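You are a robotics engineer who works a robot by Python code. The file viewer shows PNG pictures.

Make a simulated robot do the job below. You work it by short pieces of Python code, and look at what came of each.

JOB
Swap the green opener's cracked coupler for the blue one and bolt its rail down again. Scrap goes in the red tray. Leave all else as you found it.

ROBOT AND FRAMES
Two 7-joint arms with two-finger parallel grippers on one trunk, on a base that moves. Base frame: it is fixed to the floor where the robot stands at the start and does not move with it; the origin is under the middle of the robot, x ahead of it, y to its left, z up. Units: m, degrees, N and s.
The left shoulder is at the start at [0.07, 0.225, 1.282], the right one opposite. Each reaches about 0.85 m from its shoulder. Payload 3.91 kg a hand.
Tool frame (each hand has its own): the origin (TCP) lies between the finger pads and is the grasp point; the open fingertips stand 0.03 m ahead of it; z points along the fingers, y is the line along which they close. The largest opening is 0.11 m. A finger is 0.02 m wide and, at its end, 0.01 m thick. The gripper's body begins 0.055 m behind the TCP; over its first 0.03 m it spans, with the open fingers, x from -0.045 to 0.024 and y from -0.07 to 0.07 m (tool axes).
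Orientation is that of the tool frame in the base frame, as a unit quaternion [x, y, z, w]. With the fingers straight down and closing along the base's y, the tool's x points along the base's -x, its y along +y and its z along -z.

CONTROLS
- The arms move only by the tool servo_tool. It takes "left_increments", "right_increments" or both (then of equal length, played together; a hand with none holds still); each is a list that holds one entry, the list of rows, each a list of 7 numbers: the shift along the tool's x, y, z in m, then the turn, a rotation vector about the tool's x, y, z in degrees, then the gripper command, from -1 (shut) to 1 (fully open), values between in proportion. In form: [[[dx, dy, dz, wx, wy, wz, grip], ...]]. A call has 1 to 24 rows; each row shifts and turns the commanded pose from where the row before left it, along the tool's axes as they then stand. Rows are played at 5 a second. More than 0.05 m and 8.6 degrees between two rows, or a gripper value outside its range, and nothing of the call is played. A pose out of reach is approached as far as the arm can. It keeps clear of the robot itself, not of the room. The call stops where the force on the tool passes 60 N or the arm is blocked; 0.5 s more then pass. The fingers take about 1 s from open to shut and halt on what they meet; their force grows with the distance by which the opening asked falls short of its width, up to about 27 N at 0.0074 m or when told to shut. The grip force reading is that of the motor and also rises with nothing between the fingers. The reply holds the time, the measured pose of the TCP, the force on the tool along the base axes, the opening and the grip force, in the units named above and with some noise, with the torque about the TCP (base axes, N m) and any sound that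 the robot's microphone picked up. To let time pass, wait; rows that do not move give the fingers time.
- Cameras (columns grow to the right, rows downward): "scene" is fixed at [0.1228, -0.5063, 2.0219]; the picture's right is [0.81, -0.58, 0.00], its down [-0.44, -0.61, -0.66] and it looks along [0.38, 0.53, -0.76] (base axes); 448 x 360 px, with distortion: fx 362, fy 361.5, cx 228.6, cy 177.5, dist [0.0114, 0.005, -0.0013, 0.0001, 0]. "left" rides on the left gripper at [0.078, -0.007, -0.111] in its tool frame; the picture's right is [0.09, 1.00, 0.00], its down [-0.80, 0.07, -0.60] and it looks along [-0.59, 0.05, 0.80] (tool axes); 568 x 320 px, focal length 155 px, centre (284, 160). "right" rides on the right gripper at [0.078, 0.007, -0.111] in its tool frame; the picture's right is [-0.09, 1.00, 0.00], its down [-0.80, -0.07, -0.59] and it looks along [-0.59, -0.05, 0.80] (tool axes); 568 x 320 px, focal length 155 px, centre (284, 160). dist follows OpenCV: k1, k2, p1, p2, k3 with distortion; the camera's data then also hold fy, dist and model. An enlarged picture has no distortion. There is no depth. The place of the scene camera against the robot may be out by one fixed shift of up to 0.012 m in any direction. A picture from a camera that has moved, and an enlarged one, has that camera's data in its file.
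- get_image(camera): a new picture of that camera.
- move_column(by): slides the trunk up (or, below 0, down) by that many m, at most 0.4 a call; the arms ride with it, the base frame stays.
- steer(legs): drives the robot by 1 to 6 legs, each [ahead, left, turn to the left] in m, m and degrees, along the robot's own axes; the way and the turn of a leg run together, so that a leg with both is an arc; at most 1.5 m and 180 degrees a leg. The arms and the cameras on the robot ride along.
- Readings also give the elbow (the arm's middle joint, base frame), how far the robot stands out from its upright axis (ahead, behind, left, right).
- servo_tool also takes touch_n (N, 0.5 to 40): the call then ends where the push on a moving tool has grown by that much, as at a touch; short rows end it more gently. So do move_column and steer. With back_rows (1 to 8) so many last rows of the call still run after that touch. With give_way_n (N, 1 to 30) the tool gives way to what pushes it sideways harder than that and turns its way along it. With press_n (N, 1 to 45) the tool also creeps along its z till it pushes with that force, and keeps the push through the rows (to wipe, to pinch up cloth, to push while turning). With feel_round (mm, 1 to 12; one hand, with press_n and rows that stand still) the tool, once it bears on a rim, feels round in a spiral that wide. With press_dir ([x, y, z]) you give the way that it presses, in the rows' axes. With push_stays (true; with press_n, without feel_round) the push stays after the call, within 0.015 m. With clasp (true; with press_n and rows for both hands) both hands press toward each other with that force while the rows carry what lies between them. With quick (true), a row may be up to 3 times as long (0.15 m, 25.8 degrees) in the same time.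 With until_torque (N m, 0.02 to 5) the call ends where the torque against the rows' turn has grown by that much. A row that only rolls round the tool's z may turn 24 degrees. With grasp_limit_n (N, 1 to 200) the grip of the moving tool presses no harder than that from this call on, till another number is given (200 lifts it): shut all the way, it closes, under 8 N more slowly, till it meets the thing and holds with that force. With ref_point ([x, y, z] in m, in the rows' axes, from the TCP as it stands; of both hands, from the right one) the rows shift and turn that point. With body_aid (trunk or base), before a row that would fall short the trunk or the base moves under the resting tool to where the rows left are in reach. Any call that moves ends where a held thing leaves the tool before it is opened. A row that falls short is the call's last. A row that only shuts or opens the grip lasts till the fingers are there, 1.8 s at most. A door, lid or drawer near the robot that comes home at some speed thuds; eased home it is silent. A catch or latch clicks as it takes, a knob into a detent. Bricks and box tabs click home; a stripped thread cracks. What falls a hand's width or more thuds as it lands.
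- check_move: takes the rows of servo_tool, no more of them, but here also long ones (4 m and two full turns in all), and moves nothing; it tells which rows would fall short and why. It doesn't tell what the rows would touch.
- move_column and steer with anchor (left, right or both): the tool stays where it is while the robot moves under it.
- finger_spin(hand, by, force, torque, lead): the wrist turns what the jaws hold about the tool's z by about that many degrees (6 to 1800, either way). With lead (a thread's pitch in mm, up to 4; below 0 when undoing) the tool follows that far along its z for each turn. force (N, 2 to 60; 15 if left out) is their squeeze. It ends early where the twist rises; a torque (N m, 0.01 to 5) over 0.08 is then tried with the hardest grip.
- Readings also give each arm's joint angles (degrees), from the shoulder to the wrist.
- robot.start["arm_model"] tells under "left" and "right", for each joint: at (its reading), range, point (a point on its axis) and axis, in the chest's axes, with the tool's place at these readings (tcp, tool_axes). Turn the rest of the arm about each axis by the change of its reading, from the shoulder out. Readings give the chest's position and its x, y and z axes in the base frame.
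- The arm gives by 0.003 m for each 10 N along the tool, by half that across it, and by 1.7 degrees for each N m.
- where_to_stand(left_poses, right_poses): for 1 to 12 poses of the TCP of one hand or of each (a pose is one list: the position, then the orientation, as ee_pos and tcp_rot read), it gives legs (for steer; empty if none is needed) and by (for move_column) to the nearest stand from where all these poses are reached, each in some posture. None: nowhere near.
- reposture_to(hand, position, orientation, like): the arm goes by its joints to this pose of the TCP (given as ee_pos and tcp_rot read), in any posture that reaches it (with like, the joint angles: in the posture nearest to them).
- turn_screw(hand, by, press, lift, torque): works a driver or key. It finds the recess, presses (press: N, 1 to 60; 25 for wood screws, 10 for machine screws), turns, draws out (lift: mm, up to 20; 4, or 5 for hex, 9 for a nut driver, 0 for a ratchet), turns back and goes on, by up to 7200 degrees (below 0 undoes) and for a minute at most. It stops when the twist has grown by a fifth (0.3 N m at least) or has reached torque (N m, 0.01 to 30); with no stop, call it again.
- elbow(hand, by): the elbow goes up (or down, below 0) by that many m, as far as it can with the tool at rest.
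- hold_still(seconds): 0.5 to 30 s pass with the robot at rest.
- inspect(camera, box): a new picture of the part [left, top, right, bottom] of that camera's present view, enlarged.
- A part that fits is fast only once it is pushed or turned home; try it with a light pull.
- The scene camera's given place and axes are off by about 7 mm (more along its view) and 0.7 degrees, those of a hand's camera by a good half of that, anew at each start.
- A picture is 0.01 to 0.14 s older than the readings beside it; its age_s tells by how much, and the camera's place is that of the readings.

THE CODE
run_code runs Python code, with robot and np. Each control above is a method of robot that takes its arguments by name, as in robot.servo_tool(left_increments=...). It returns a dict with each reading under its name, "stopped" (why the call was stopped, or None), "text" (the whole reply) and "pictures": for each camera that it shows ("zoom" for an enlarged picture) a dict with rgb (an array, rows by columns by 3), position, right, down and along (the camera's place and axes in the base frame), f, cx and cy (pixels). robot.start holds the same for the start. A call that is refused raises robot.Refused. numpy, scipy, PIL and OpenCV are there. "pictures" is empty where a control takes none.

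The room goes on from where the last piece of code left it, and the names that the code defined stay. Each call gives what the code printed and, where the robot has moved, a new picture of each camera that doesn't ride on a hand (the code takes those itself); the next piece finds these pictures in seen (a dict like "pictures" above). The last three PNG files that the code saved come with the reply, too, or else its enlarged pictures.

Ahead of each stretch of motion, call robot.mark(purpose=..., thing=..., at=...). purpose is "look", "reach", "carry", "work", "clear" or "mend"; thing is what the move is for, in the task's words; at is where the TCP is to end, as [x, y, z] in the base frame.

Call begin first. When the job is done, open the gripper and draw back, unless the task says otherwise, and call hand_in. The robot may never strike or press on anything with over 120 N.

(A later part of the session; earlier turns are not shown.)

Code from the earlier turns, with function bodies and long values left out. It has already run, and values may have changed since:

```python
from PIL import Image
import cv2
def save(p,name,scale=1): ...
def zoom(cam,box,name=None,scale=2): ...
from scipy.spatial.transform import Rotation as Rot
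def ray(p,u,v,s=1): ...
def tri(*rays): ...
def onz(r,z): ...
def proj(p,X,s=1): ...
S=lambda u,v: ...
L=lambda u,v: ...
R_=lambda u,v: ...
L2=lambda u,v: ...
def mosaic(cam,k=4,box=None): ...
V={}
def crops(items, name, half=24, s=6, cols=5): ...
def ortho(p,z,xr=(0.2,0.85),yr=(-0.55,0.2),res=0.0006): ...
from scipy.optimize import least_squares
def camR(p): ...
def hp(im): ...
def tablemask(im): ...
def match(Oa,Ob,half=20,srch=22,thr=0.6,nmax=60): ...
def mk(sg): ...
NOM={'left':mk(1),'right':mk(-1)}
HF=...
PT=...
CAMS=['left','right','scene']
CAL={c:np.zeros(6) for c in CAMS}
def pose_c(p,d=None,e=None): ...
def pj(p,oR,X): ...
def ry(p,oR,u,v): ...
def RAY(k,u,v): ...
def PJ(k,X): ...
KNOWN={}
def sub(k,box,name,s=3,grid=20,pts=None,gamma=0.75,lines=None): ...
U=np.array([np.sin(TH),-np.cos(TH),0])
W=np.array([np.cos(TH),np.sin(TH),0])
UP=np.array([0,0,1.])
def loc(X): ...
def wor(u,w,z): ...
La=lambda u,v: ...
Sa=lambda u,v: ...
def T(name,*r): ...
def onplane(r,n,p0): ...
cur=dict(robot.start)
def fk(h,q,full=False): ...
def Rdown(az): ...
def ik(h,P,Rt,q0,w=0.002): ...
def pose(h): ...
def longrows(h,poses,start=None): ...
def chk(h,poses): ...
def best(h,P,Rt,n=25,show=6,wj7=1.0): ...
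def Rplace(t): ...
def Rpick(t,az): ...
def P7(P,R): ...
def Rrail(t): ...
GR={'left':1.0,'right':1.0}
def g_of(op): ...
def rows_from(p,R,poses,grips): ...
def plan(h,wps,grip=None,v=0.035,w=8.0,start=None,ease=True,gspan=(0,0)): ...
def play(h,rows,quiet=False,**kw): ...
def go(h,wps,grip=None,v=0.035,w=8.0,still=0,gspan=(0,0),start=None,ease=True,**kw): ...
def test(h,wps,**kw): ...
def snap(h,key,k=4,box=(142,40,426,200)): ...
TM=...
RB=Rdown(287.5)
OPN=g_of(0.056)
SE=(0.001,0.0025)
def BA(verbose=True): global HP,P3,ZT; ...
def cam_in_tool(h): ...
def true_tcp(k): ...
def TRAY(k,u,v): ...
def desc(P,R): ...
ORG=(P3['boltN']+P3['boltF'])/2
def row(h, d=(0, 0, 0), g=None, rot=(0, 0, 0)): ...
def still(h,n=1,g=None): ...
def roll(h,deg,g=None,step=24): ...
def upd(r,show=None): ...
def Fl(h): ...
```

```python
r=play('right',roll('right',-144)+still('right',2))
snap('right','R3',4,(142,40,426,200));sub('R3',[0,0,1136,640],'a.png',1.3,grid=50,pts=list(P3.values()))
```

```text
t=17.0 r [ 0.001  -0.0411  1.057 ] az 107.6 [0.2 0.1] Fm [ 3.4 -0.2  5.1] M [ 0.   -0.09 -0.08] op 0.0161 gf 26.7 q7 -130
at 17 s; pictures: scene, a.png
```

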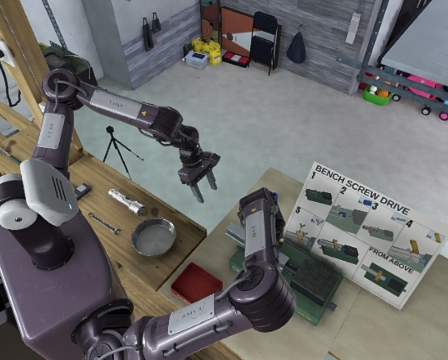

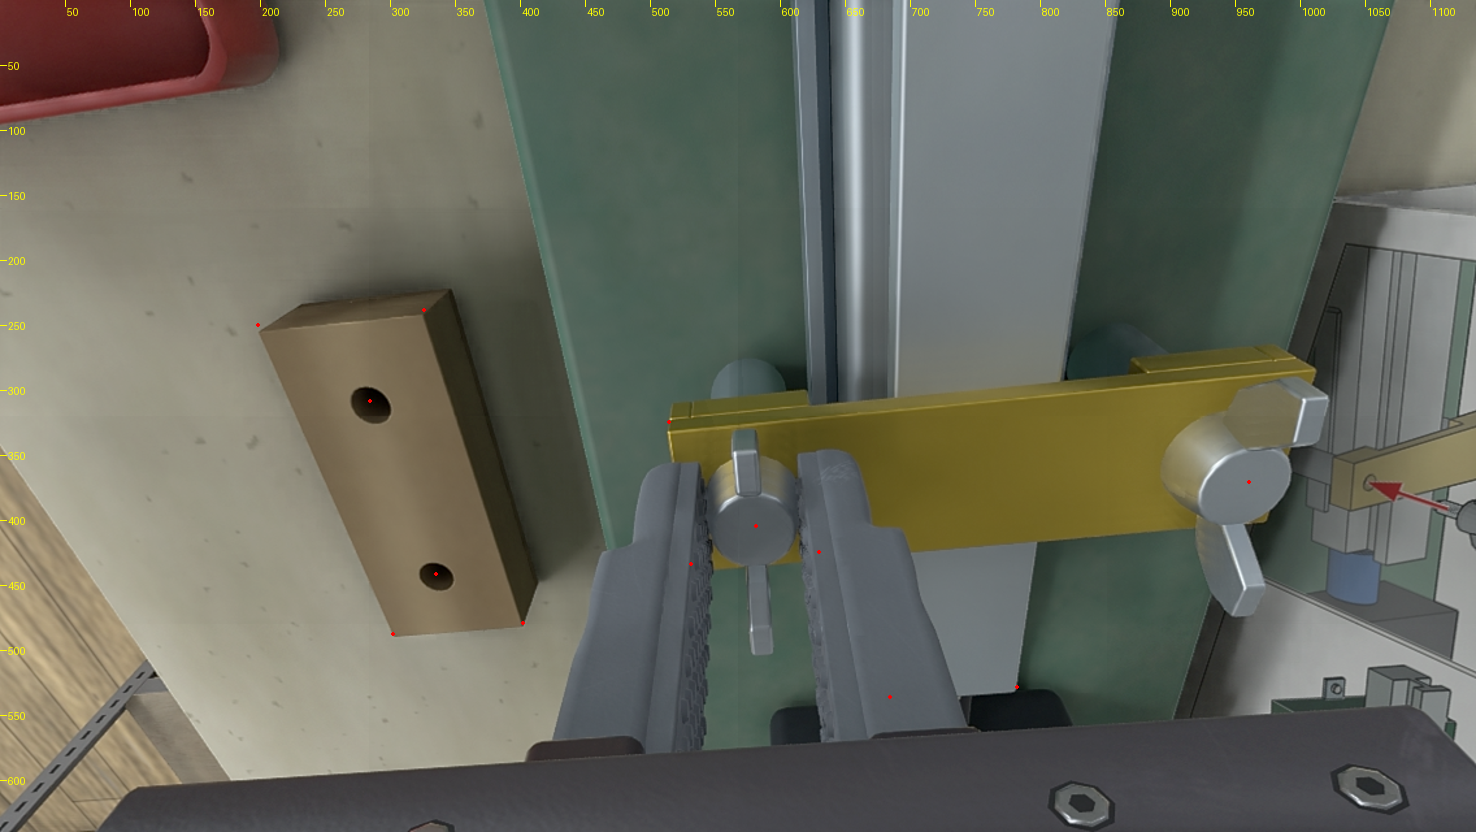

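```python
def undo_stroke(first=False,drop=0.0013,lift=0.002,d=(0,0)):
    h='right'
    if not first:
        play(h,still(h,1,OPN)+[row(h,(d[0],d[1],-drop),g=OPN,rot=(0,0,0))[:5]+[8.0,OPN]]+[[0,0,0,0,0,a,OPN] for a in (22,24,24,24,24,24)]+[[0,0,0,0,0,20,g_of(0.04)],[0,0,0,0,0,10,g_of(0.03)]]+still(h,1,-1),quiet=True)
    F0=Fl(h);op=cur['right_opening']
    r=play(h,[[0,0,-lift,0,0,-8,-1]]+[[0,0,0,0,0,-a,-1] for a in (18,22,24,24,24,24,22,14)],quiet=True)
    print(f"t={cur['time']} op {op} F0",F0.round(1),'F1',Fl(h).round(1),'Mz',cur['right_moment'][2],'loc',loc(pose(h)[0]),'op',cur['right_opening'],'q7',cur['right_joint angles'][6])
    return r
def small(h='right',key='t'):
    V[key]=robot.inspect(camera=h,box=[213,100,355,180])['pictures']['zoom'];V[key]['cam']=h;V[key]['tcp']=pose(h);return V[key]
def strip(ims,name):
    w=sum(i.width for i in ims);o=Image.new('RGB',(w,max(i.height for i in ims)));x=0
    for i in ims: o.paste(i,(x,0));x+=i.width
    o.save(name)
ims=[sub(small(),[200,20,400,300],None,2.2)]
undo_stroke(drop=-0.0005);ims.append(sub(small(),[200,20,400,300],None,2.2))
undo_stroke();ims.append(sub(small(),[200,20,400,300],None,2.2))
NS=3
strip(ims,'a.png')
```

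```text
t=23.5 op 0.0161 F0 [-0.6  0.5  2.7] F1 [ 2.5 -0.7 -0.4] Mz -0.02 loc [ 0.0019 -0.0419  1.0575] op 0.0161 q7 -130.2
t=29.3 op 0.0161 F0 [ 0.7  2.8 -0.2] F1 [ 2.5  1.2 -2.9] Mz -0.05 loc [ 0.0012 -0.0421  1.0582] op 0.0161 q7 -129.2
at 29 s; pictures: scene, a.png
```

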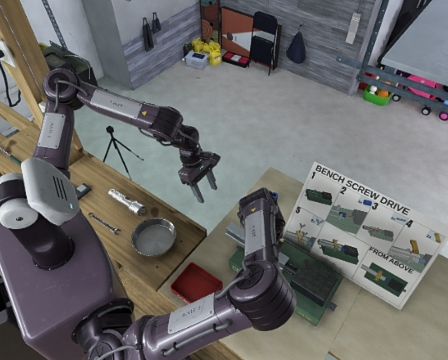

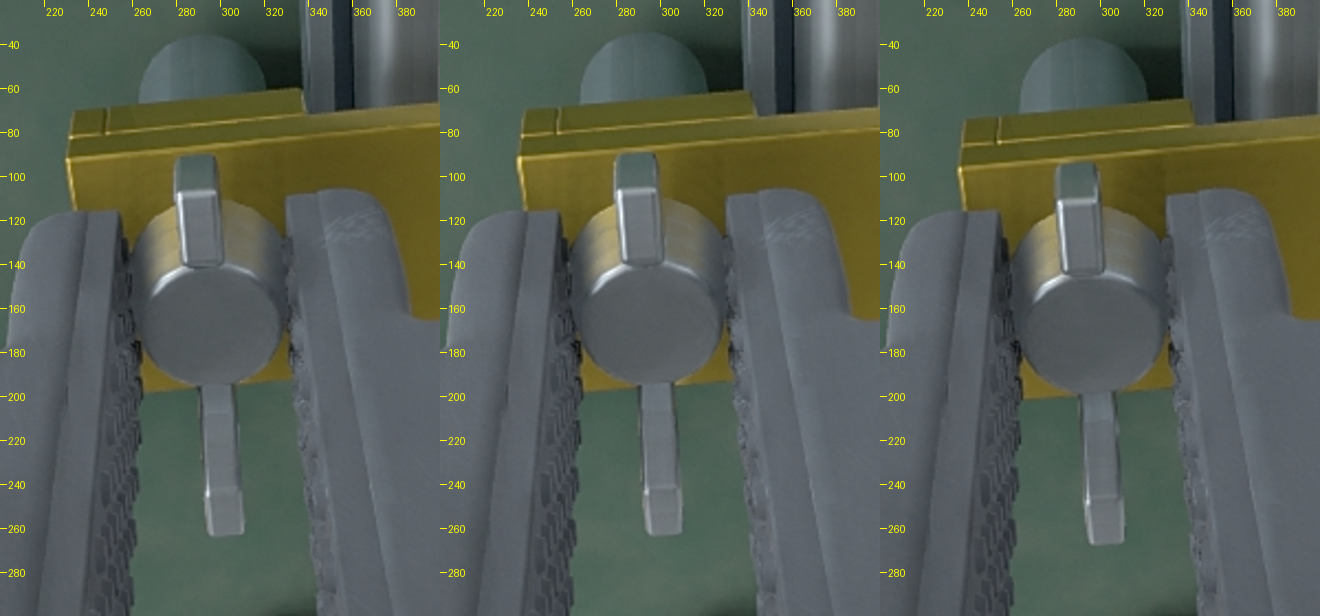

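```python
ims=[]
for i in range(3):
    undo_stroke(drop=0.0014 if i==0 else 0.0016,lift=0.0022,d=(0.0002,0.0002) if i==0 else (0,0));NS+=1;ims.append(sub(small(),[200,20,400,300],None,2.2))
    if Fl('right')[2]>-1.5: break
print(NS);strip(ims,'a.png')
```

```text
t=35.6 op 0.0161 F0 [ 0.2  0.6 -0.4] F1 [ 0.3 -0.4 -3.7] Mz -0.02 loc [ 0.0009 -0.0431  1.0589] op 0.0161 q7 -129.5
t=41.5 op 0.0161 F0 [-0.5  0.6  0. ] F1 [ 3.1 -0.5 -5.2] Mz -0.04 loc [ 0.0003 -0.0412  1.0599] op 0.0161 q7 -129.1
t=48.1 op 0.0161 F0 [ 0.2 -0.3  1.9] F1 [ 3.8 -0.3 -3.6] Mz -0.06 loc [ 0.0013 -0.0428  1.0597] op 0.0161 q7 -129.8
6
at 48 s; pictures: scene, a.png
```

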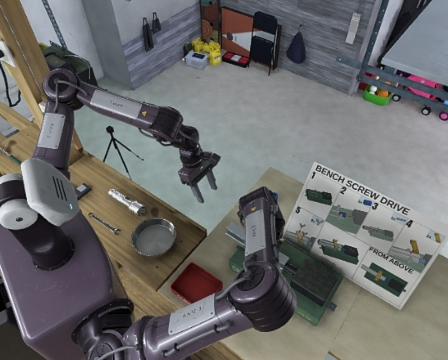

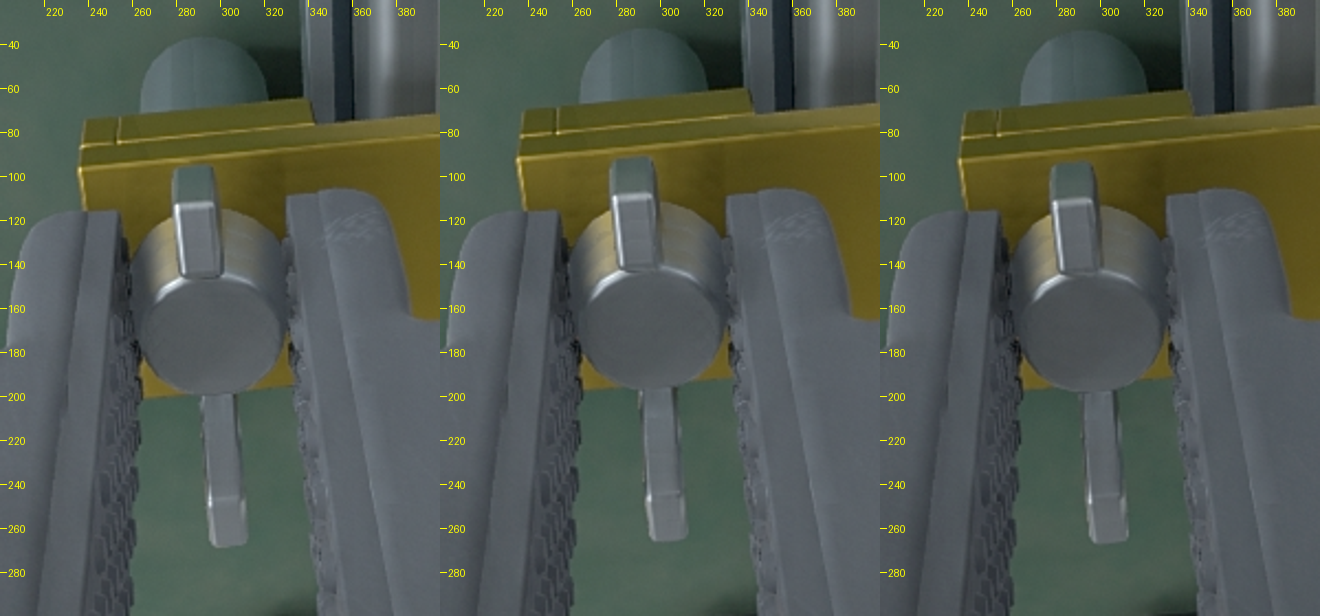

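```python
snap('right','R4',4,(142,40,426,200))
def track(ka,kb,pts,half=12,srch=20,guess=None):
    A=cv2.cvtColor(np.asarray(V[ka]['rgb']),cv2.COLOR_RGB2GRAY).astype(np.float32);B=cv2.cvtColor(np.asarray(V[kb]['rgb']),cv2.COLOR_RGB2GRAY).astype(np.float32)
    out=[]
    for n,(u,v) in enumerate(pts):
        gu,gv=(u,v) if guess is None else guess[n]
        t=cv2.getRectSubPix(A,(2*half+1,)*2,(float(u-.5),float(v-.5)));s=cv2.getRectSubPix(B,(2*(half+srch)+1,)*2,(float(gu-.5),float(gv-.5)))
        r=cv2.matchTemplate(s,t,cv2.TM_CCOEFF_NORMED);j,i=np.unravel_index(r[1:-1,1:-1].argmax(),(2*srch-1,)*2);j+=1;i+=1
        dx=i-srch+0.5*(r[j,i-1]-r[j,i+1])/(r[j,i-1]-2*r[j,i]+r[j,i+1]);dy=j-srch+0.5*(r[j-1,i]-r[j+1,i])/(r[j-1,i]-2*r[j,i]+r[j+1,i])
        out.append((gu+dx,gv+dy,r[j,i]))
    return np.array(out)
def pnp(k,X,uv,sig=0.7):
    p=V[k];X=np.array(X);uv=np.array(uv)[:,:2]
    def r(e): return np.concatenate([((pj(p,pose_c(p,None,e),X)-uv)/sig).ravel(),e[:3]/0.0013,e[3:]/0.0025])
    s=least_squares(r,np.zeros(6),x_scale=0.001);p['e']=s.x
    print(k,'res',np.abs(s.fun[:-6]).max().round(1),'true',desc(*true_tcp(k)),'| read',desc(*p['tcp']))
n3=['hole1','hole2','blkA','blkD','blkB','blkC','boltF']
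uv3=np.array([(370.5,405),(436,576.5),(259,332),(423.5,314),(393,636.5),(522.5,626),(1248.5,486)])/1.3
pnp('R3',[P3[n] for n in n3],uv3)
uv4=track('R3','R4',uv3,half=24);print(uv4[:,2])
pnp('R4',[P3[n] for n in n3],uv4)
o3=np.array([(668,433),(1315,369),(755,528),(746,436),(1018,691)])/1.3
o4=track('R3','R4',o3,half=10)
for a,b,z in zip(o3,o4,(1.0248,1.0248,1.0378,1.044,1.0188)): print(loc(onz(RAY('R3',*a),z)),loc(onz(RAY('R4',*b[:2]),z)),b[2].round(2))
sub('R4',[0,0,1136,640],'a.png',1.3,grid=50,pts=list(P3.values()))
```

```text
R3 res 2.3 true loc [ 0.0002 -0.0423  1.058 ] az 107.37 z(uw) [0.14 0.2 ] | read loc [ 0.001  -0.0411  1.057 ] az 107.57 z(uw) [0.18 0.14]
[0.9866 0.9868 0.9936 0.9925 0.9845 0.9876 0.9619]
R4 res 2.3 true loc [-0.0001 -0.0423  1.0603] az 107.40 z(uw) [0.22 0.04] | read loc [ 0.0013 -0.0428  1.0597] az 107.73 z(uw) [ 0.32 -0.05]
[-0.0139 -0.0563  1.0248] [-0.013  -0.0554  1.0248] 0.89
[-0.0149  0.055   1.0248] [-0.014   0.0558  1.0248] 0.99
[-0.0006 -0.042   1.0378] [ 0.0012 -0.0423  1.0378] 0.7
[-0.0204 -0.0419  1.044 ] [-0.0195 -0.0422  1.044 ] 0.92
[0.0597 0.0151 1.0188] [0.0596 0.015  1.0188] 0.99
at 48 s; pictures: a.png
```

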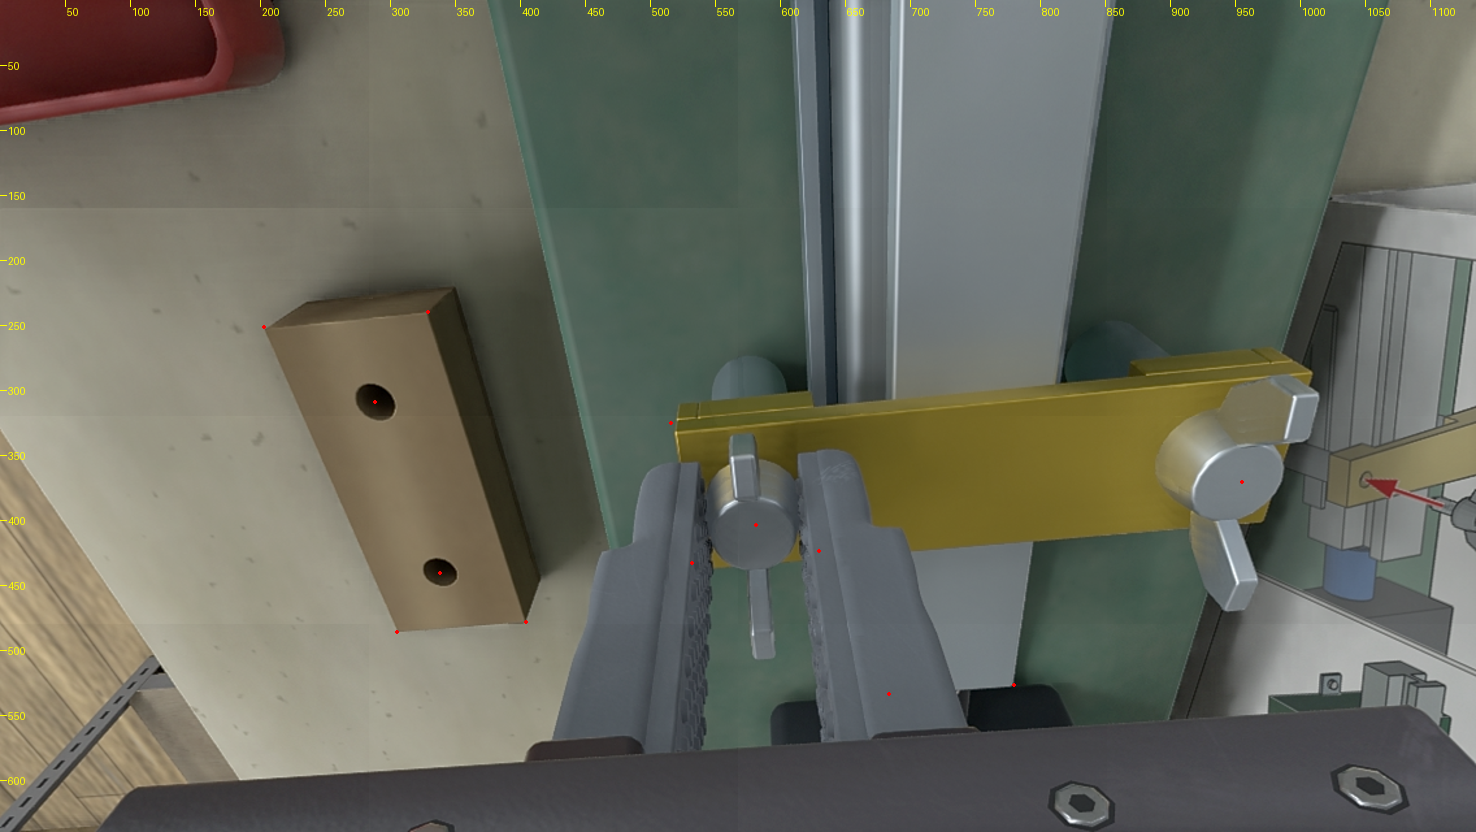

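```python
ims=[]
for i in range(4):
    undo_stroke(drop=0.0017,lift=0.0022);NS+=1;ims.append(sub(small(),[200,20,400,300],None,1.8))
    if Fl('right')[2]>-1.5: break
print(NS);strip(ims,'a.png')
```

```text
t=54.8 op 0.0161 F0 [-0.6 -1.2 -0.6] F1 [ 2.1  2.1 -3.6] Mz -0.07 loc [ 0.0011 -0.0428  1.0603] op 0.0161 q7 -128.9
t=61.4 op 0.0161 F0 [ 0.4 -1.2  0.6] F1 [ 3.6 -1.1 -4.9] Mz -0.08 loc [ 0.0012 -0.0435  1.0604] op 0.0161 q7 -129.4
t=67.7 op 0.0161 F0 [ 1.   0.7 -0.5] F1 [ 1.3  0.6 -0.8] Mz -0.02 loc [-0.0001 -0.0428  1.0624] op 0.0161 q7 -129.8
9
at 68 s; pictures: scene, a.png
```

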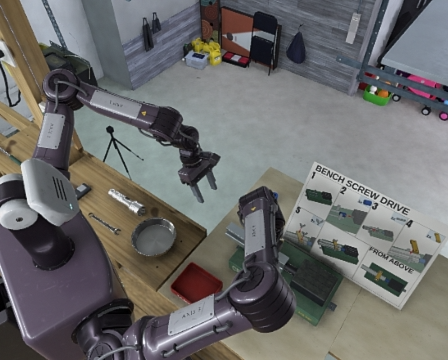

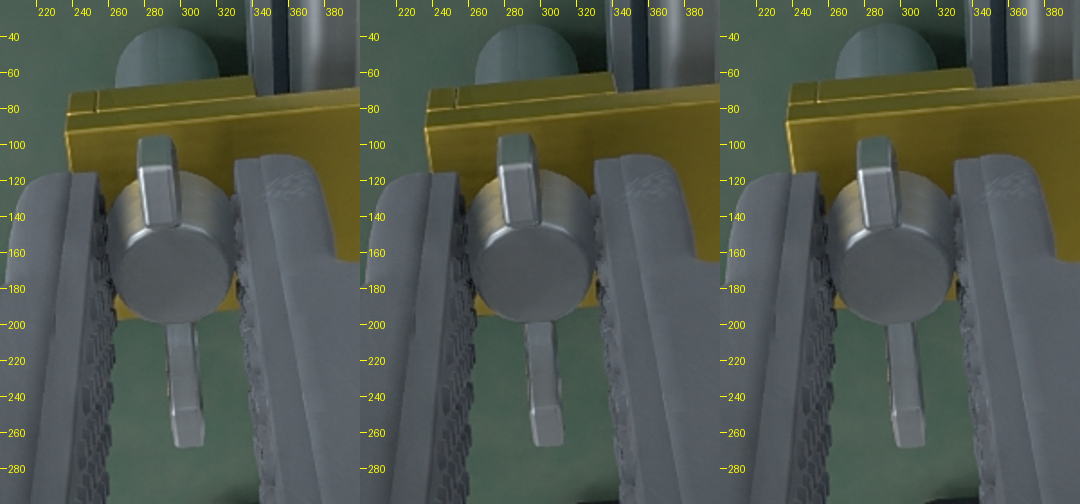

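```python
robot.mark(purpose='carry',thing='near wing bolt, to the wooden block',at=list(map(float,P3['hole2']+UP*0.033)))
r=play('right',[row('right',(0,0,.005))]*6,touch_n=7)
snap('right','R5',4,(142,40,426,200))
sub('R5',[0,0,1136,640],'a.png',1.3,grid=50,pts=list(P3.values()))
```

```text
t=69.3 r [-0.0011 -0.0422  1.0939] az 107.2 [0.  0.2] F [ 0.7  0.1 -0.5] M [-0.03 -0.01  0.02] op 0.0161 gf 27.0 q7 -131
at 69 s; pictures: scene, a.png
```

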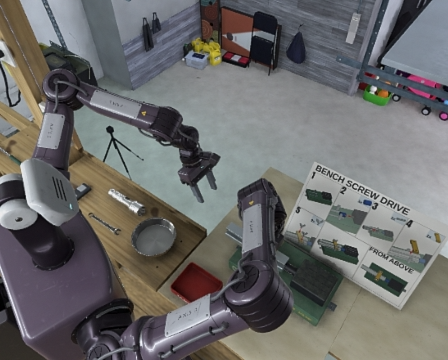

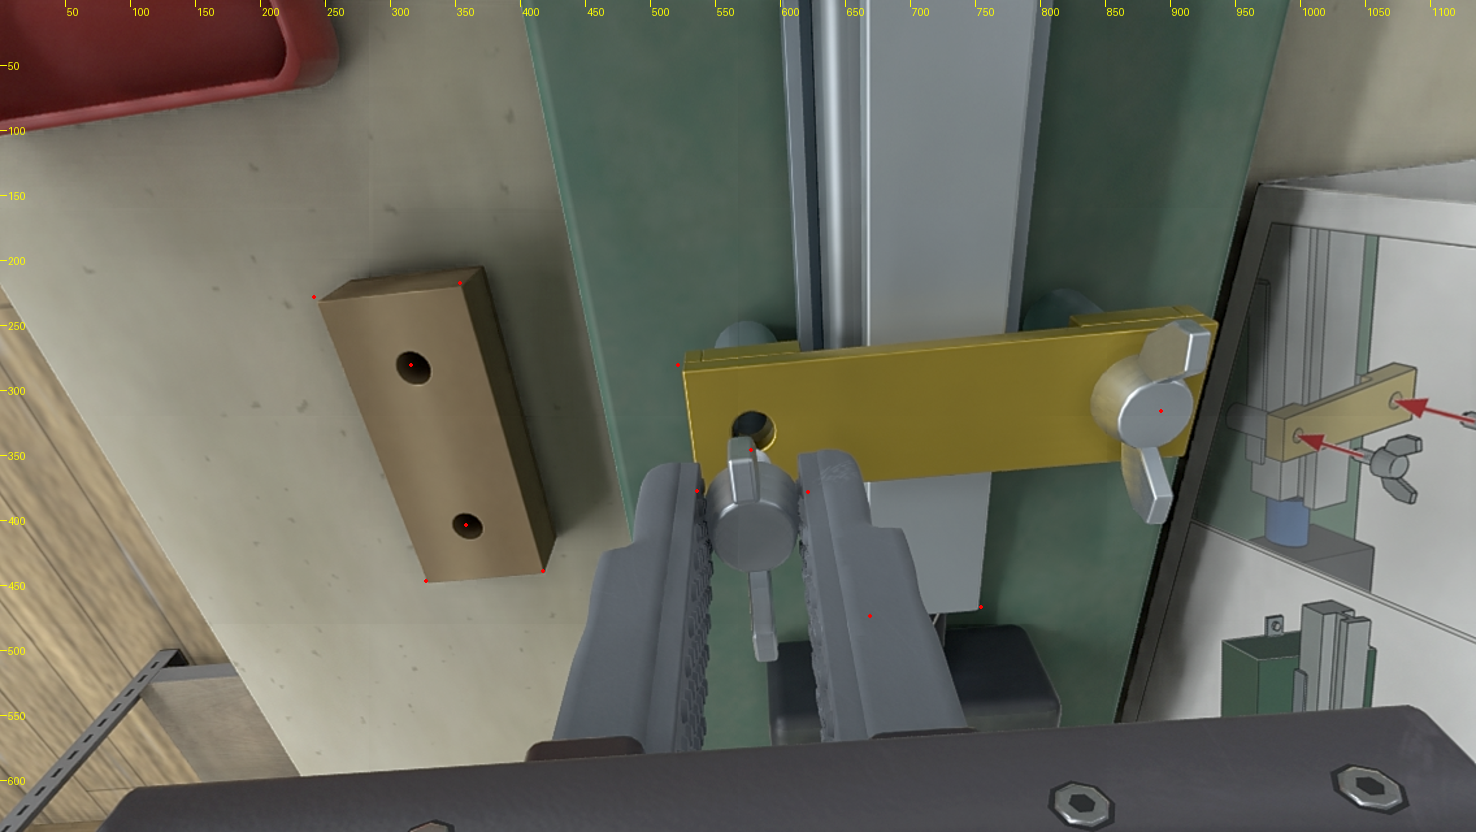

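```python
def szoom(X,name='a.png',half=36,s=2.5,key='sz'):
    p=V['S0'];u,v=PJ('S0',X)/5+(160,150)
    z=robot.inspect(camera='scene',box=[int(u-half),int(v-half*0.8),int(u+half),int(v+half*0.8)])['pictures']['zoom'];z['cam']='scene';V[key]=z
    return sub(key,[0,0,z['rgb'].shape[1],z['rgb'].shape[0]],name,s,grid=50)
szoom(wor(0,-.042,1.05))
uv5=np.array([(413.5,368),(467.5,526),(318,302),(461,285.5),(427,583),(543.5,572),(1156,414)])/1.3
pnp('R5',[P3[n] for n in n3],uv5)
sub('R5',[500,280,660,520],'b.png',4)
for az in (107.5,197.5,17.5):
    test('right',[(wor(0.03,-.135,1.08),Rdown(az)),(wor(.058,-.145,1.02),Rdown(az)),(wor(.058,-.145,0.982),Rdown(az))])
```

```text
R5 res 1.5 true loc [-0.0013 -0.0415  1.0932] az 107.19 z(uw) [0.08 0.11] | read loc [-0.0011 -0.0422  1.0939] az 107.15 z(uw) [0.03 0.16]
8 every row is in reach
17 right hand would fall short: row 9, 10, 11, 12, 13, 14, 16 (row 9: joint 3, 7 at its end (1 is at the shoulder); short by 0.006 m and 6.0 degrees; another posture of the arm reaches the last pose; with body_aid the robot looks for a place from which the rows are in reach)
17 every row is in reach
at 69 s; pictures: scene, a.png, b.png
```

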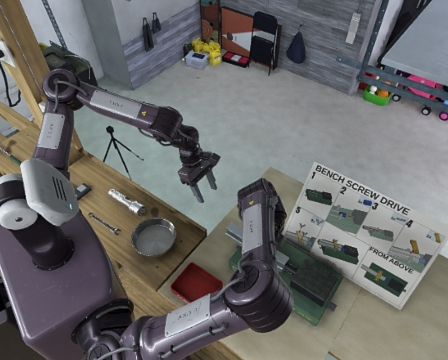

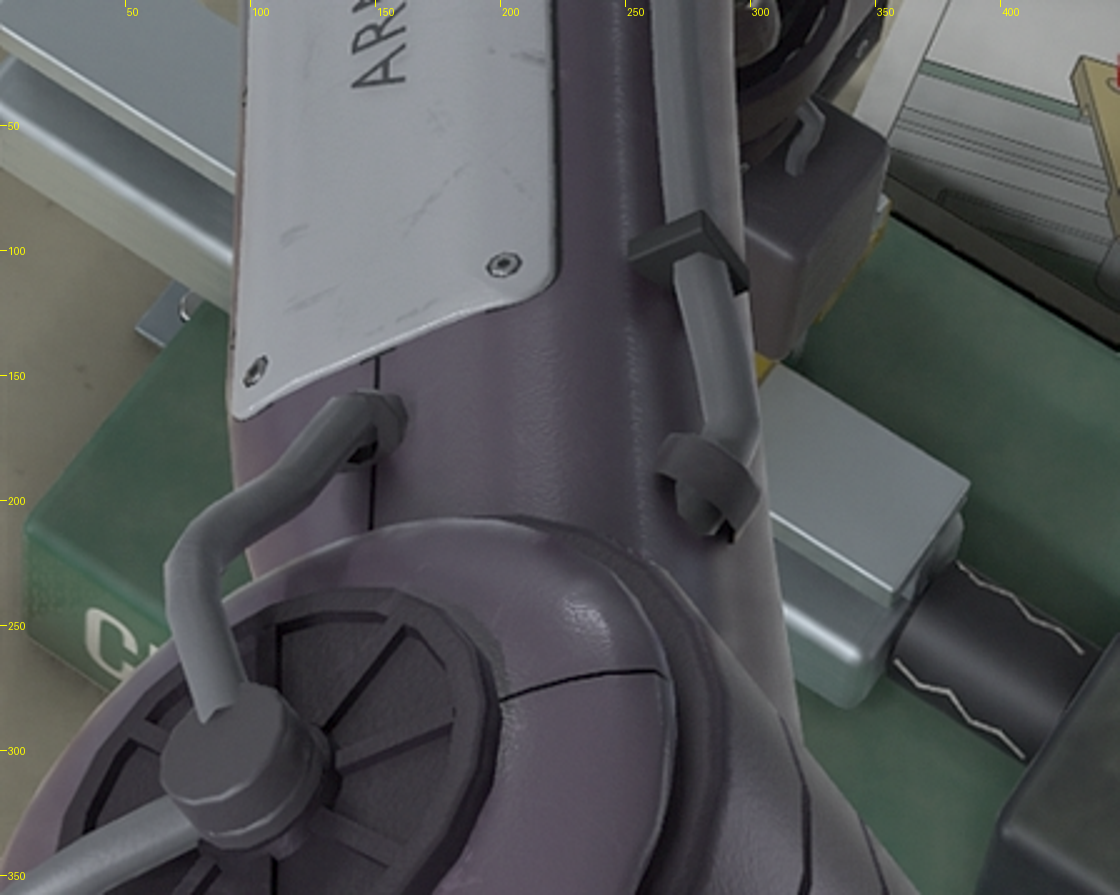

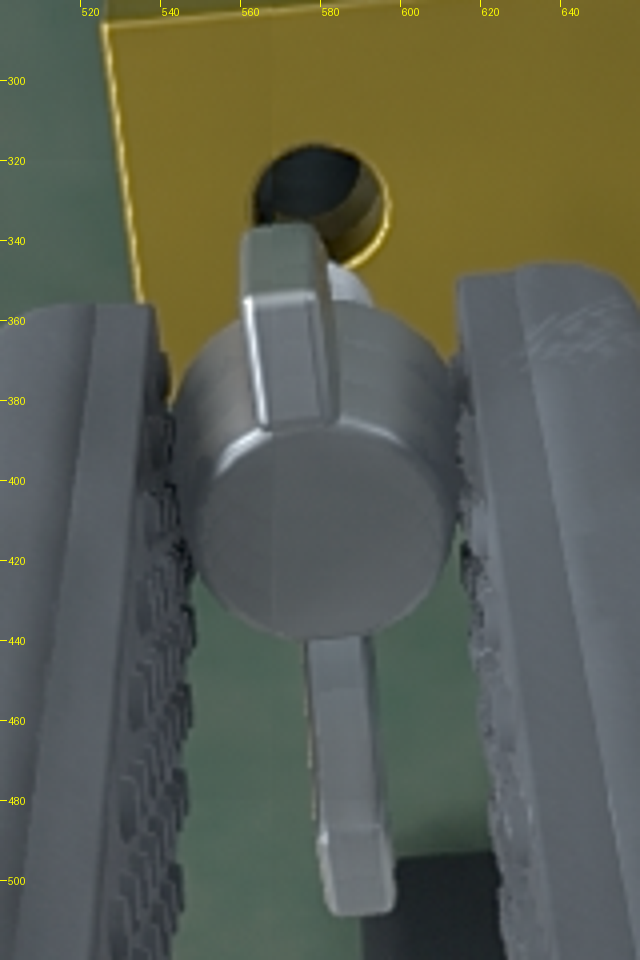

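```python
def tplane(k,u,v,ax,val):
    o,d=TRAY(k,u,v);return o+d*(val-o[ax])/d[ax]
print('hub top',tplane('R5',579.5,412,2,0.0195),'tip',tplane('R5',578,345,0,0.0035))
print('strap hole',[loc(onz(RAY('R5',*q),1.0248)) for q in [(563,332),(597,331),(579,316),(580,331.5)]])
print('block hole',[loc(onz(RAY('R5',q[0]/1.3,q[1]/1.3),.9493)) for q in [(396,365),(431,371)]])
RA=Rdown(107.5)
H1,H2=loc(P3['hole1']),loc(P3['hole2']);print(H1,H2)
go('right',[(wor(0.04,-.125,1.075),RA),(wor(H2[0],H2[1],1.03),RA),(wor(H2[0],H2[1],1.008),RA)],v=0.03,start=true_tcp('R5'))
snap('right','R6',4,(142,40,426,200))
sub('R6',[300,0,900,640],'a.png',1.8,grid=50,pts=list(P3.values()))
```

```text
hub top [-0.0003 -0.0002  0.0195] tip [0.0035 0.0001 0.0473]
strap hole [array([ 0.0003, -0.0459,  1.0248]), array([ 0.001 , -0.036 ,  1.0248]), array([-0.0041, -0.0408,  1.0248]), array([ 0.0006, -0.0409,  1.0248])]
block hole [array([ 0.0008, -0.1502,  0.9493]), array([ 0.0037, -0.1401,  0.9493])]
[ 0.0023 -0.1452  0.9495] [ 0.0583 -0.1451  0.9494]
t=72.1 r [ 0.0593 -0.145   1.0075] az 107.8 [-0.4 -0.2] F [-1.   0.5 -0.4] M [0.02 0.02 0.01] op 0.0161 gf 27.1 q7 -135
at 72 s; pictures: scene, a.png
```

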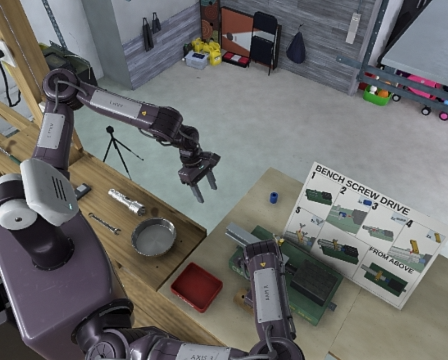

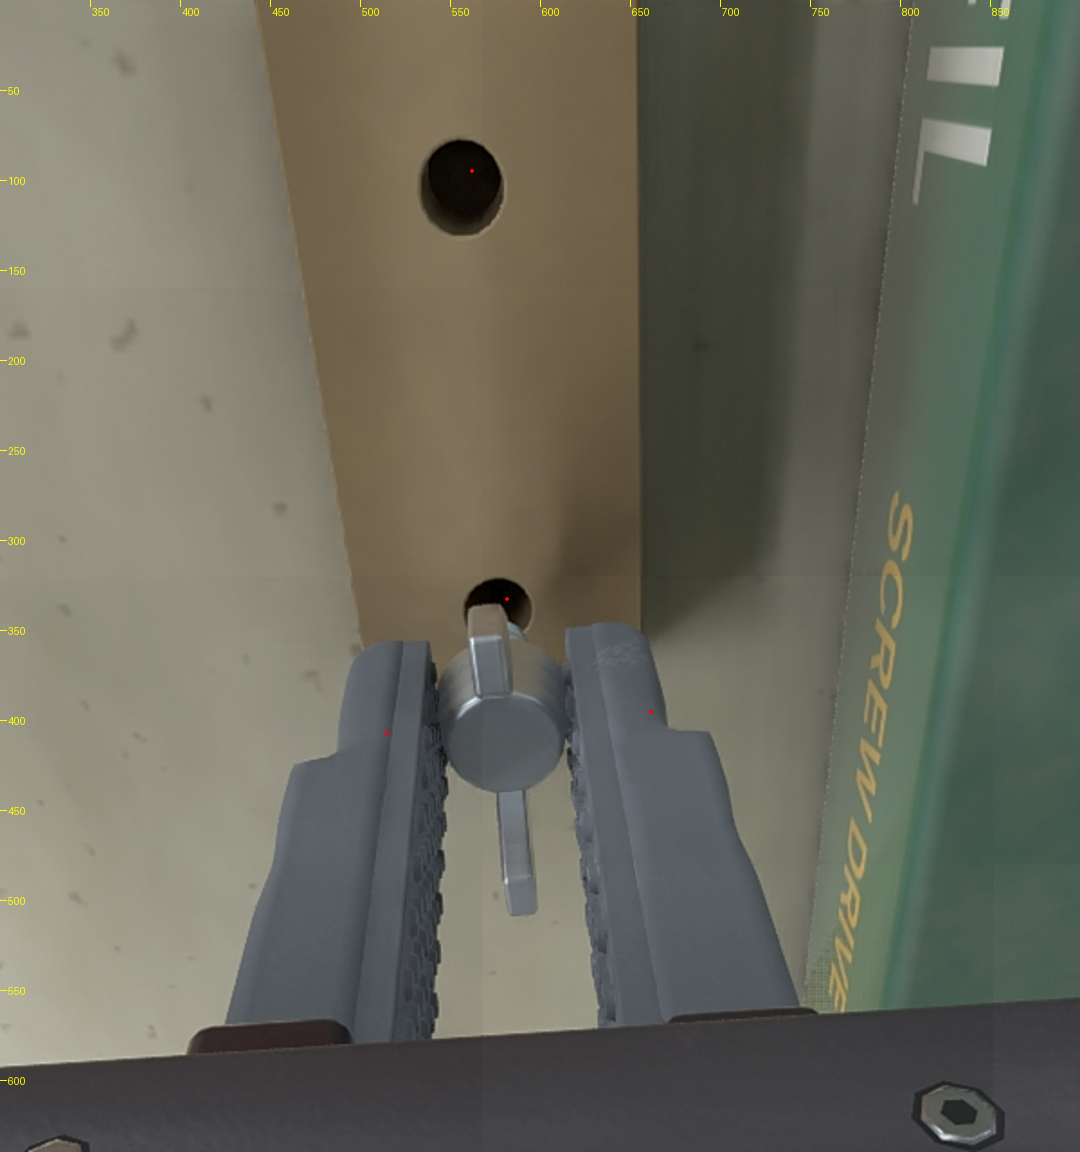

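```python
pnp('R6',[P3['hole1'],P3['hole2']],[(300+461.5/1.8,188.5/1.8),(300+498/1.8,608.5/1.8)])
P,R=true_tcp('R6');print('tip',loc(P+R@np.array([-0.0003,0,0.048])))
```

```text
R6 res 0.3 true loc [ 0.0588 -0.1446  1.0086] az 107.68 z(uw) [-0.32 -0.12] | read loc [ 0.0593 -0.145   1.0075] az 107.82 z(uw) [-0.44 -0.18]
tip [ 0.0588 -0.1447  0.9606]
at 72 s; pictures: none, as the robot has not moved
```

```python
r=play('right',[row('right',(-.0005,-.0004,-.005))]+[row('right',(0,0,-.005))]*3+[row('right',(0,0,-.004)),row('right',(0,0,-.002)),row('right',(0,0,-.001)),row('right',(0,0,-.001))],touch_n=4)
sub(small(),[140,0,440,320],'a.png',2)
```

```text
t=73.8 r [ 0.0586 -0.1458  0.9808] az 107.8 [-0.3 -0. ] F [ 0.9 -0.1  1.8] M [0.03 0.   0.01] op 0.0161 gf 27.3 q7 -135
at 74 s; pictures: scene, a.png
```

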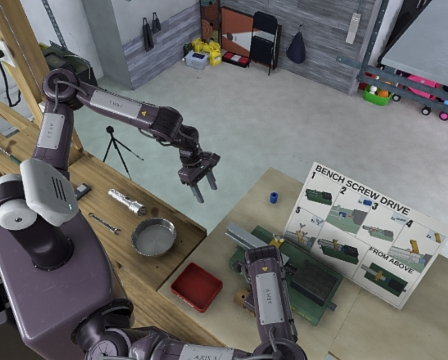

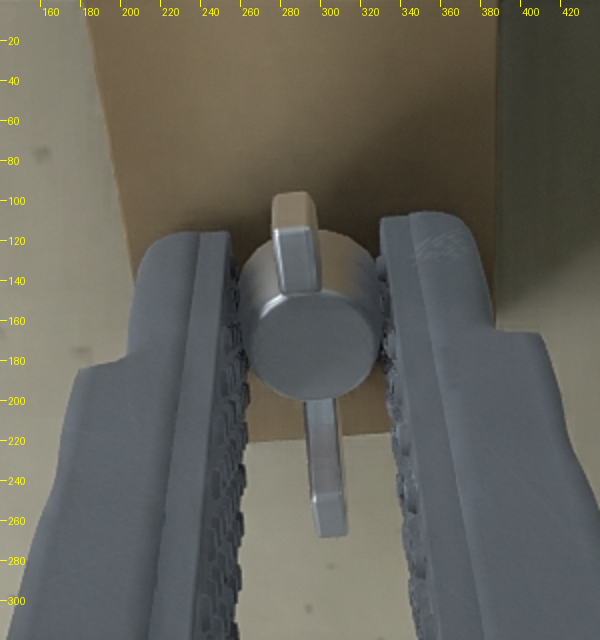

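```python
robot.mark(purpose='clear',thing='near wing bolt',at=list(map(float,wor(H2[0],H2[1],1.02))))
play('right',still('right',1,OPN),quiet=True)
robot.mark(purpose='reach',thing='far wing bolt of the rail',at=list(map(float,wor(0,.042,1.058))))
wps=[(wor(H2[0],H2[1],1.03),Rdown(92)),(wor(.045,-.115,1.095),Rdown(57)),(wor(.02,-.03,1.115),Rdown(7)),(wor(0,.042,1.095),Rdown(-52)),(wor(0,.042,1.060),RB)]
test('right',wps,w=8.5)
go('right',wps,w=8.5,v=0.025)
snap('right','R7',4,(142,40,426,200))
sub('R7',[0,0,1136,640],'a.png',1.3,grid=50,pts=list(P3.values()))
```

```text
24 every row is in reach
t=80.1 r [-0.002   0.0421  1.0605] az -72.4 [-0.1  0.1] F [ 0.1 -0.3  0.6] M [-0.03  0.02 -0.01] op 0.0562 gf 0.0 q7 34
at 80 s; pictures: scene, a.png
```

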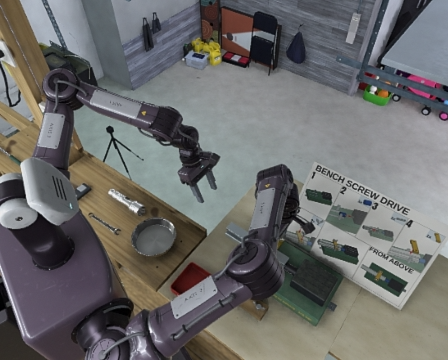

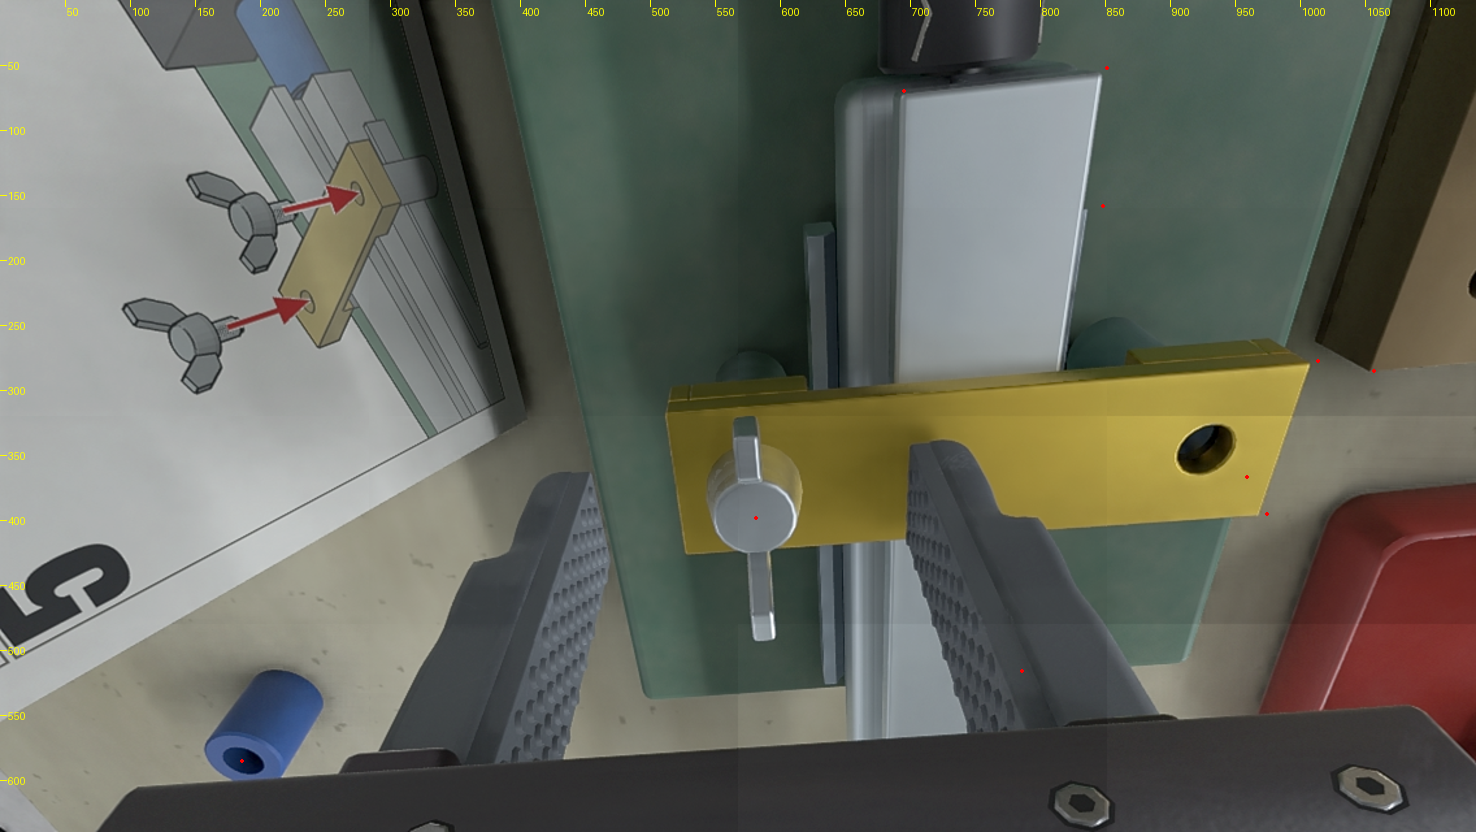

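```python
pnp('R7',[P3[n] for n in ('boltF','railMn','railMf','blkD','bluetop')],np.array([(755,515.5),(1101.5,73),(901,94),(1372,370.5),(243,761)])/1.3)
print(loc(P3['boltF']),tplane('R7',755/1.3,515.5/1.3,2,true_tcp('R7')[0][2]-1.037))
```

```text
R7 res 1.9 true loc [-0.0011  0.0422  1.061 ] az -72.52 z(uw) [-0.01  0.14] | read loc [-0.002   0.0421  1.0605] az -72.43 z(uw) [-0.07  0.09]
[-0.0002  0.042   1.0369] [0.0012 0.0003 0.024 ]
at 80 s; pictures: none, as the robot has not moved
```

```python
r=play('right',[row('right',(.0011,-.0002,-.003),g=g_of(0.026))]+still('right',1,-1))
robot.mark(purpose='work',thing='far wing bolt of the rail',at=list(map(float,wor(0,.042,1.058))))
ims=[sub(small(),[200,20,400,300],None,1.8)]
if np.abs(Fl('right')).max()<8:
    r=play('right',[[0,0,-.0005,0,0,-8,-1]]+[[0,0,0,0,0,-a,-1] for a in (10,14,18,22,24,24,24,22,14)]);NS=1
    ims.append(sub(small(),[200,20,400,300],None,1.8))
strip(ims,'a.png')
```

```text
t=81.1 r [-0.0003  0.0418  1.0578] az -72.4 [-0.1 -0.1] F [-0.6 -2.8  0.5] M [-0.02  0.05 -0.02] op 0.016 gf 26.8 q7 34
t=83.5 r [-0.0003  0.042   1.0576] az 107.7 [0.4 0.3] F [ 2.9 -0.9  0. ] M [ 0.01  0.01 -0.02] op 0.016 gf 26.3 q7 -139
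at 83 s; pictures: scene, a.png
```

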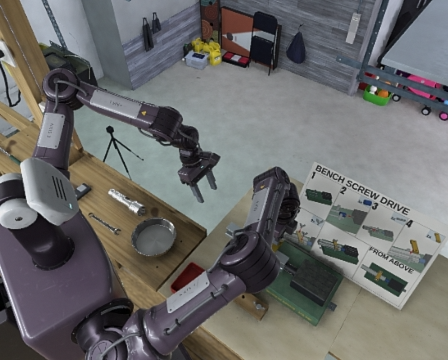

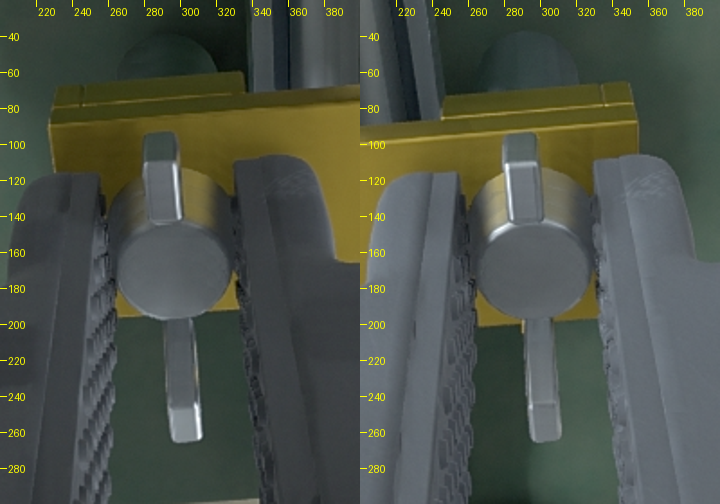

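```python
ims=[]
for i in range(4):
    undo_stroke(drop=0.0 if i==0 else 0.0017,lift=0.0022,d=(0.0001,-0.0002) if i==0 else (0,0));NS+=1;ims.append(sub(small(),[200,20,400,300],None,1.6))
    F=Fl('right')
    if F[2]>-1.5 or np.abs(F[:2]).max()>8 or abs(cur['right_opening']-0.016)>0.001: break
print(NS,cur['right_joint angles']);strip(ims,'a.png')
```

```text
t=90.2 op 0.0162 F0 [-1.4  2.5 -0.7] F1 [-0.4  3.7 -2.6] Mz -0.04 loc [0.     0.0409 1.0581] op 0.0161 q7 -139.2
t=96.3 op 0.0161 F0 [ 0.2  3.9 -0.3] F1 [-2.2  2.1 -2. ] Mz -0.03 loc [-0.0019  0.0413  1.0589] op 0.0161 q7 -138.9
t=103.1 op 0.0159 F0 [0.  3.1 1. ] F1 [-0.8  2.8 -3.2] Mz -0.03 loc [0.0003 0.0432 1.0597] op 0.0158 q7 -139.6
t=109.6 op 0.0159 F0 [-0.3  3.3  0.2] F1 [-2.4  3.9 -3.1] Mz -0.04 loc [-0.0001  0.0432  1.0601] op 0.0159 q7 -138.9
5 [115.8, 9.5, -130.3, 68.7, -64.9, 35.9, -138.9]
at 110 s; pictures: scene, a.png
```

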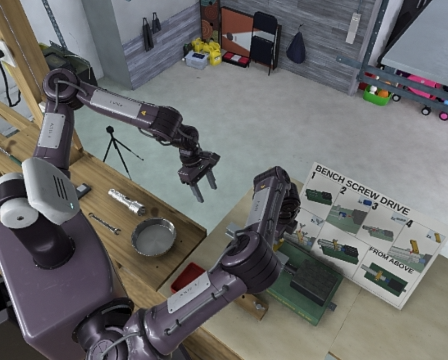

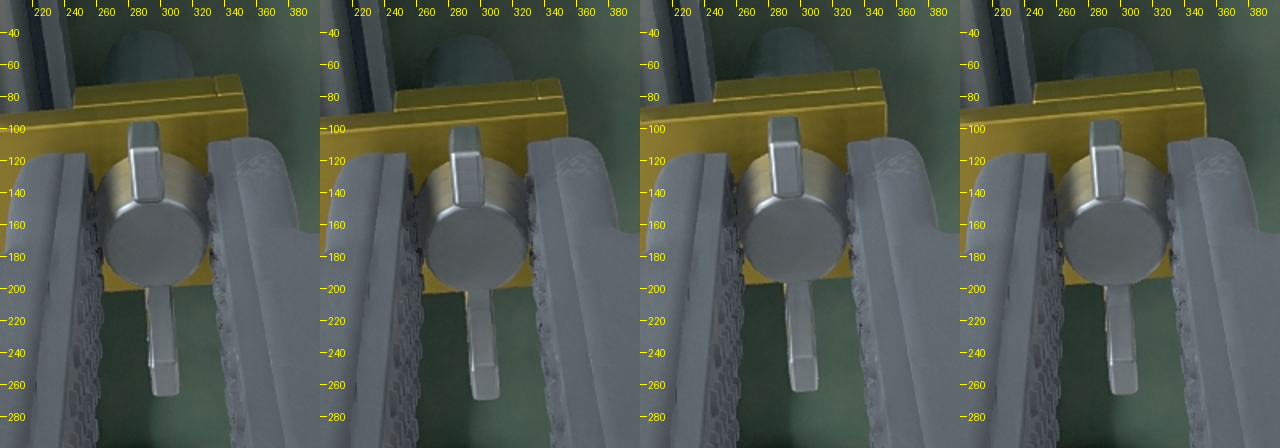

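```python
ims=[]
for i in range(4):
    undo_stroke(drop=0.0019,lift=0.0023,d=(-0.0001,0.0004) if i==0 else (0,0));NS+=1;ims.append(sub(small(),[200,20,400,300],None,1.6))
    F=Fl('right')
    if F[2]>-1.5 or np.abs(F[:2]).max()>8 or abs(cur['right_opening']-0.016)>0.001: break
print(NS,cur['right_joint angles']);strip(ims,'a.png')
```

```text
t=116.3 op 0.0161 F0 [0.2 1.4 1.1] F1 [-2.9  4.4 -2.9] Mz -0.02 loc [-0.0012  0.0411  1.0602] op 0.0161 q7 -140.1
t=123.0 op 0.0161 F0 [0.4 3.2 0.2] F1 [-2.   1.4 -3.1] Mz -0.03 loc [0.0003 0.0418 1.0618] op 0.016 q7 -140.0
t=129.9 op 0.0161 F0 [ 1.2  2.4 -0.5] F1 [-1.5  3.  -2.7] Mz -0.05 loc [-0.0021  0.0413  1.0619] op 0.0161 q7 -139.4
t=136.4 op 0.0161 F0 [ 0.1  2.7 -0.4] F1 [-0.6  2.1 -0.8] Mz 0.04 loc [-0.0011  0.0414  1.0628] op 0.0161 q7 -139.0
9 [116.4, 9.2, -131.2, 68.8, -64.0, 36.9, -139.0]
at 136 s; pictures: scene, a.png
```

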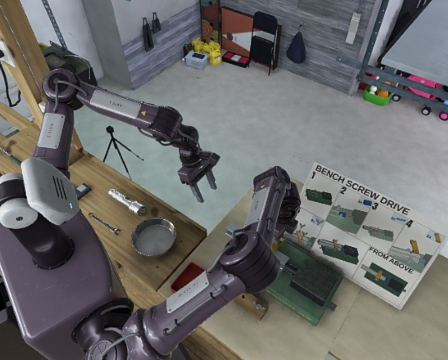

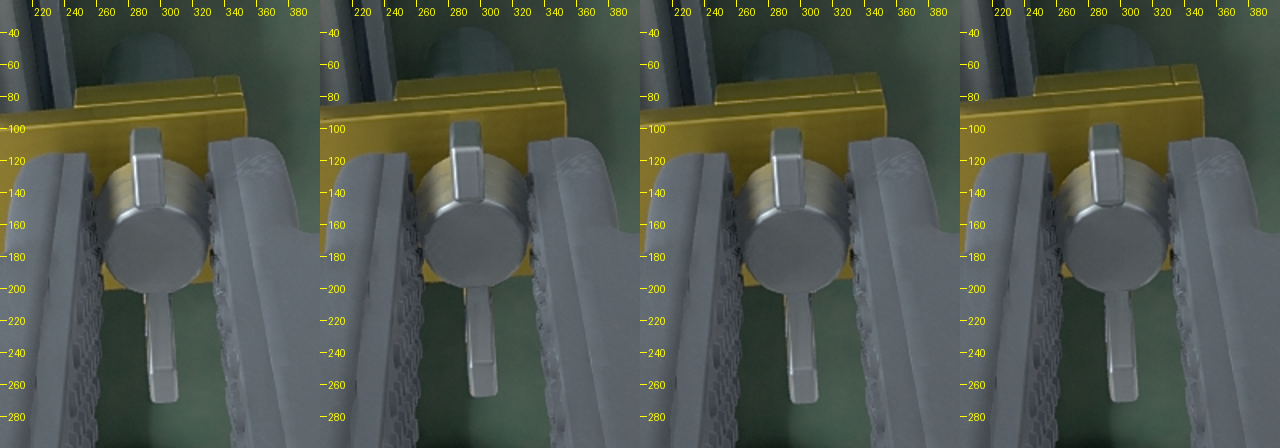

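```python
robot.mark(purpose='carry',thing='far wing bolt, to the wooden block',at=list(map(float,P3['hole1']+UP*0.032)))
r=play('right',[row('right',(0,.0004,.005))]+[row('right',(0,0,.005))]*5,touch_n=7)
snap('right','R8',4,(142,40,426,200))
sub('R8',[0,0,1136,640],'a.png',1.3,grid=50,pts=list(P3.values()))
```

```text
t=138.2 r [-0.0013  0.0415  1.0937] az 107.4 [-0.1  0.1] F [-0.5  0.5 -0.1] M [0.02 0.03 0.  ] op 0.0161 gf 27.1 q7 -140
at 138 s; pictures: scene, a.png
```

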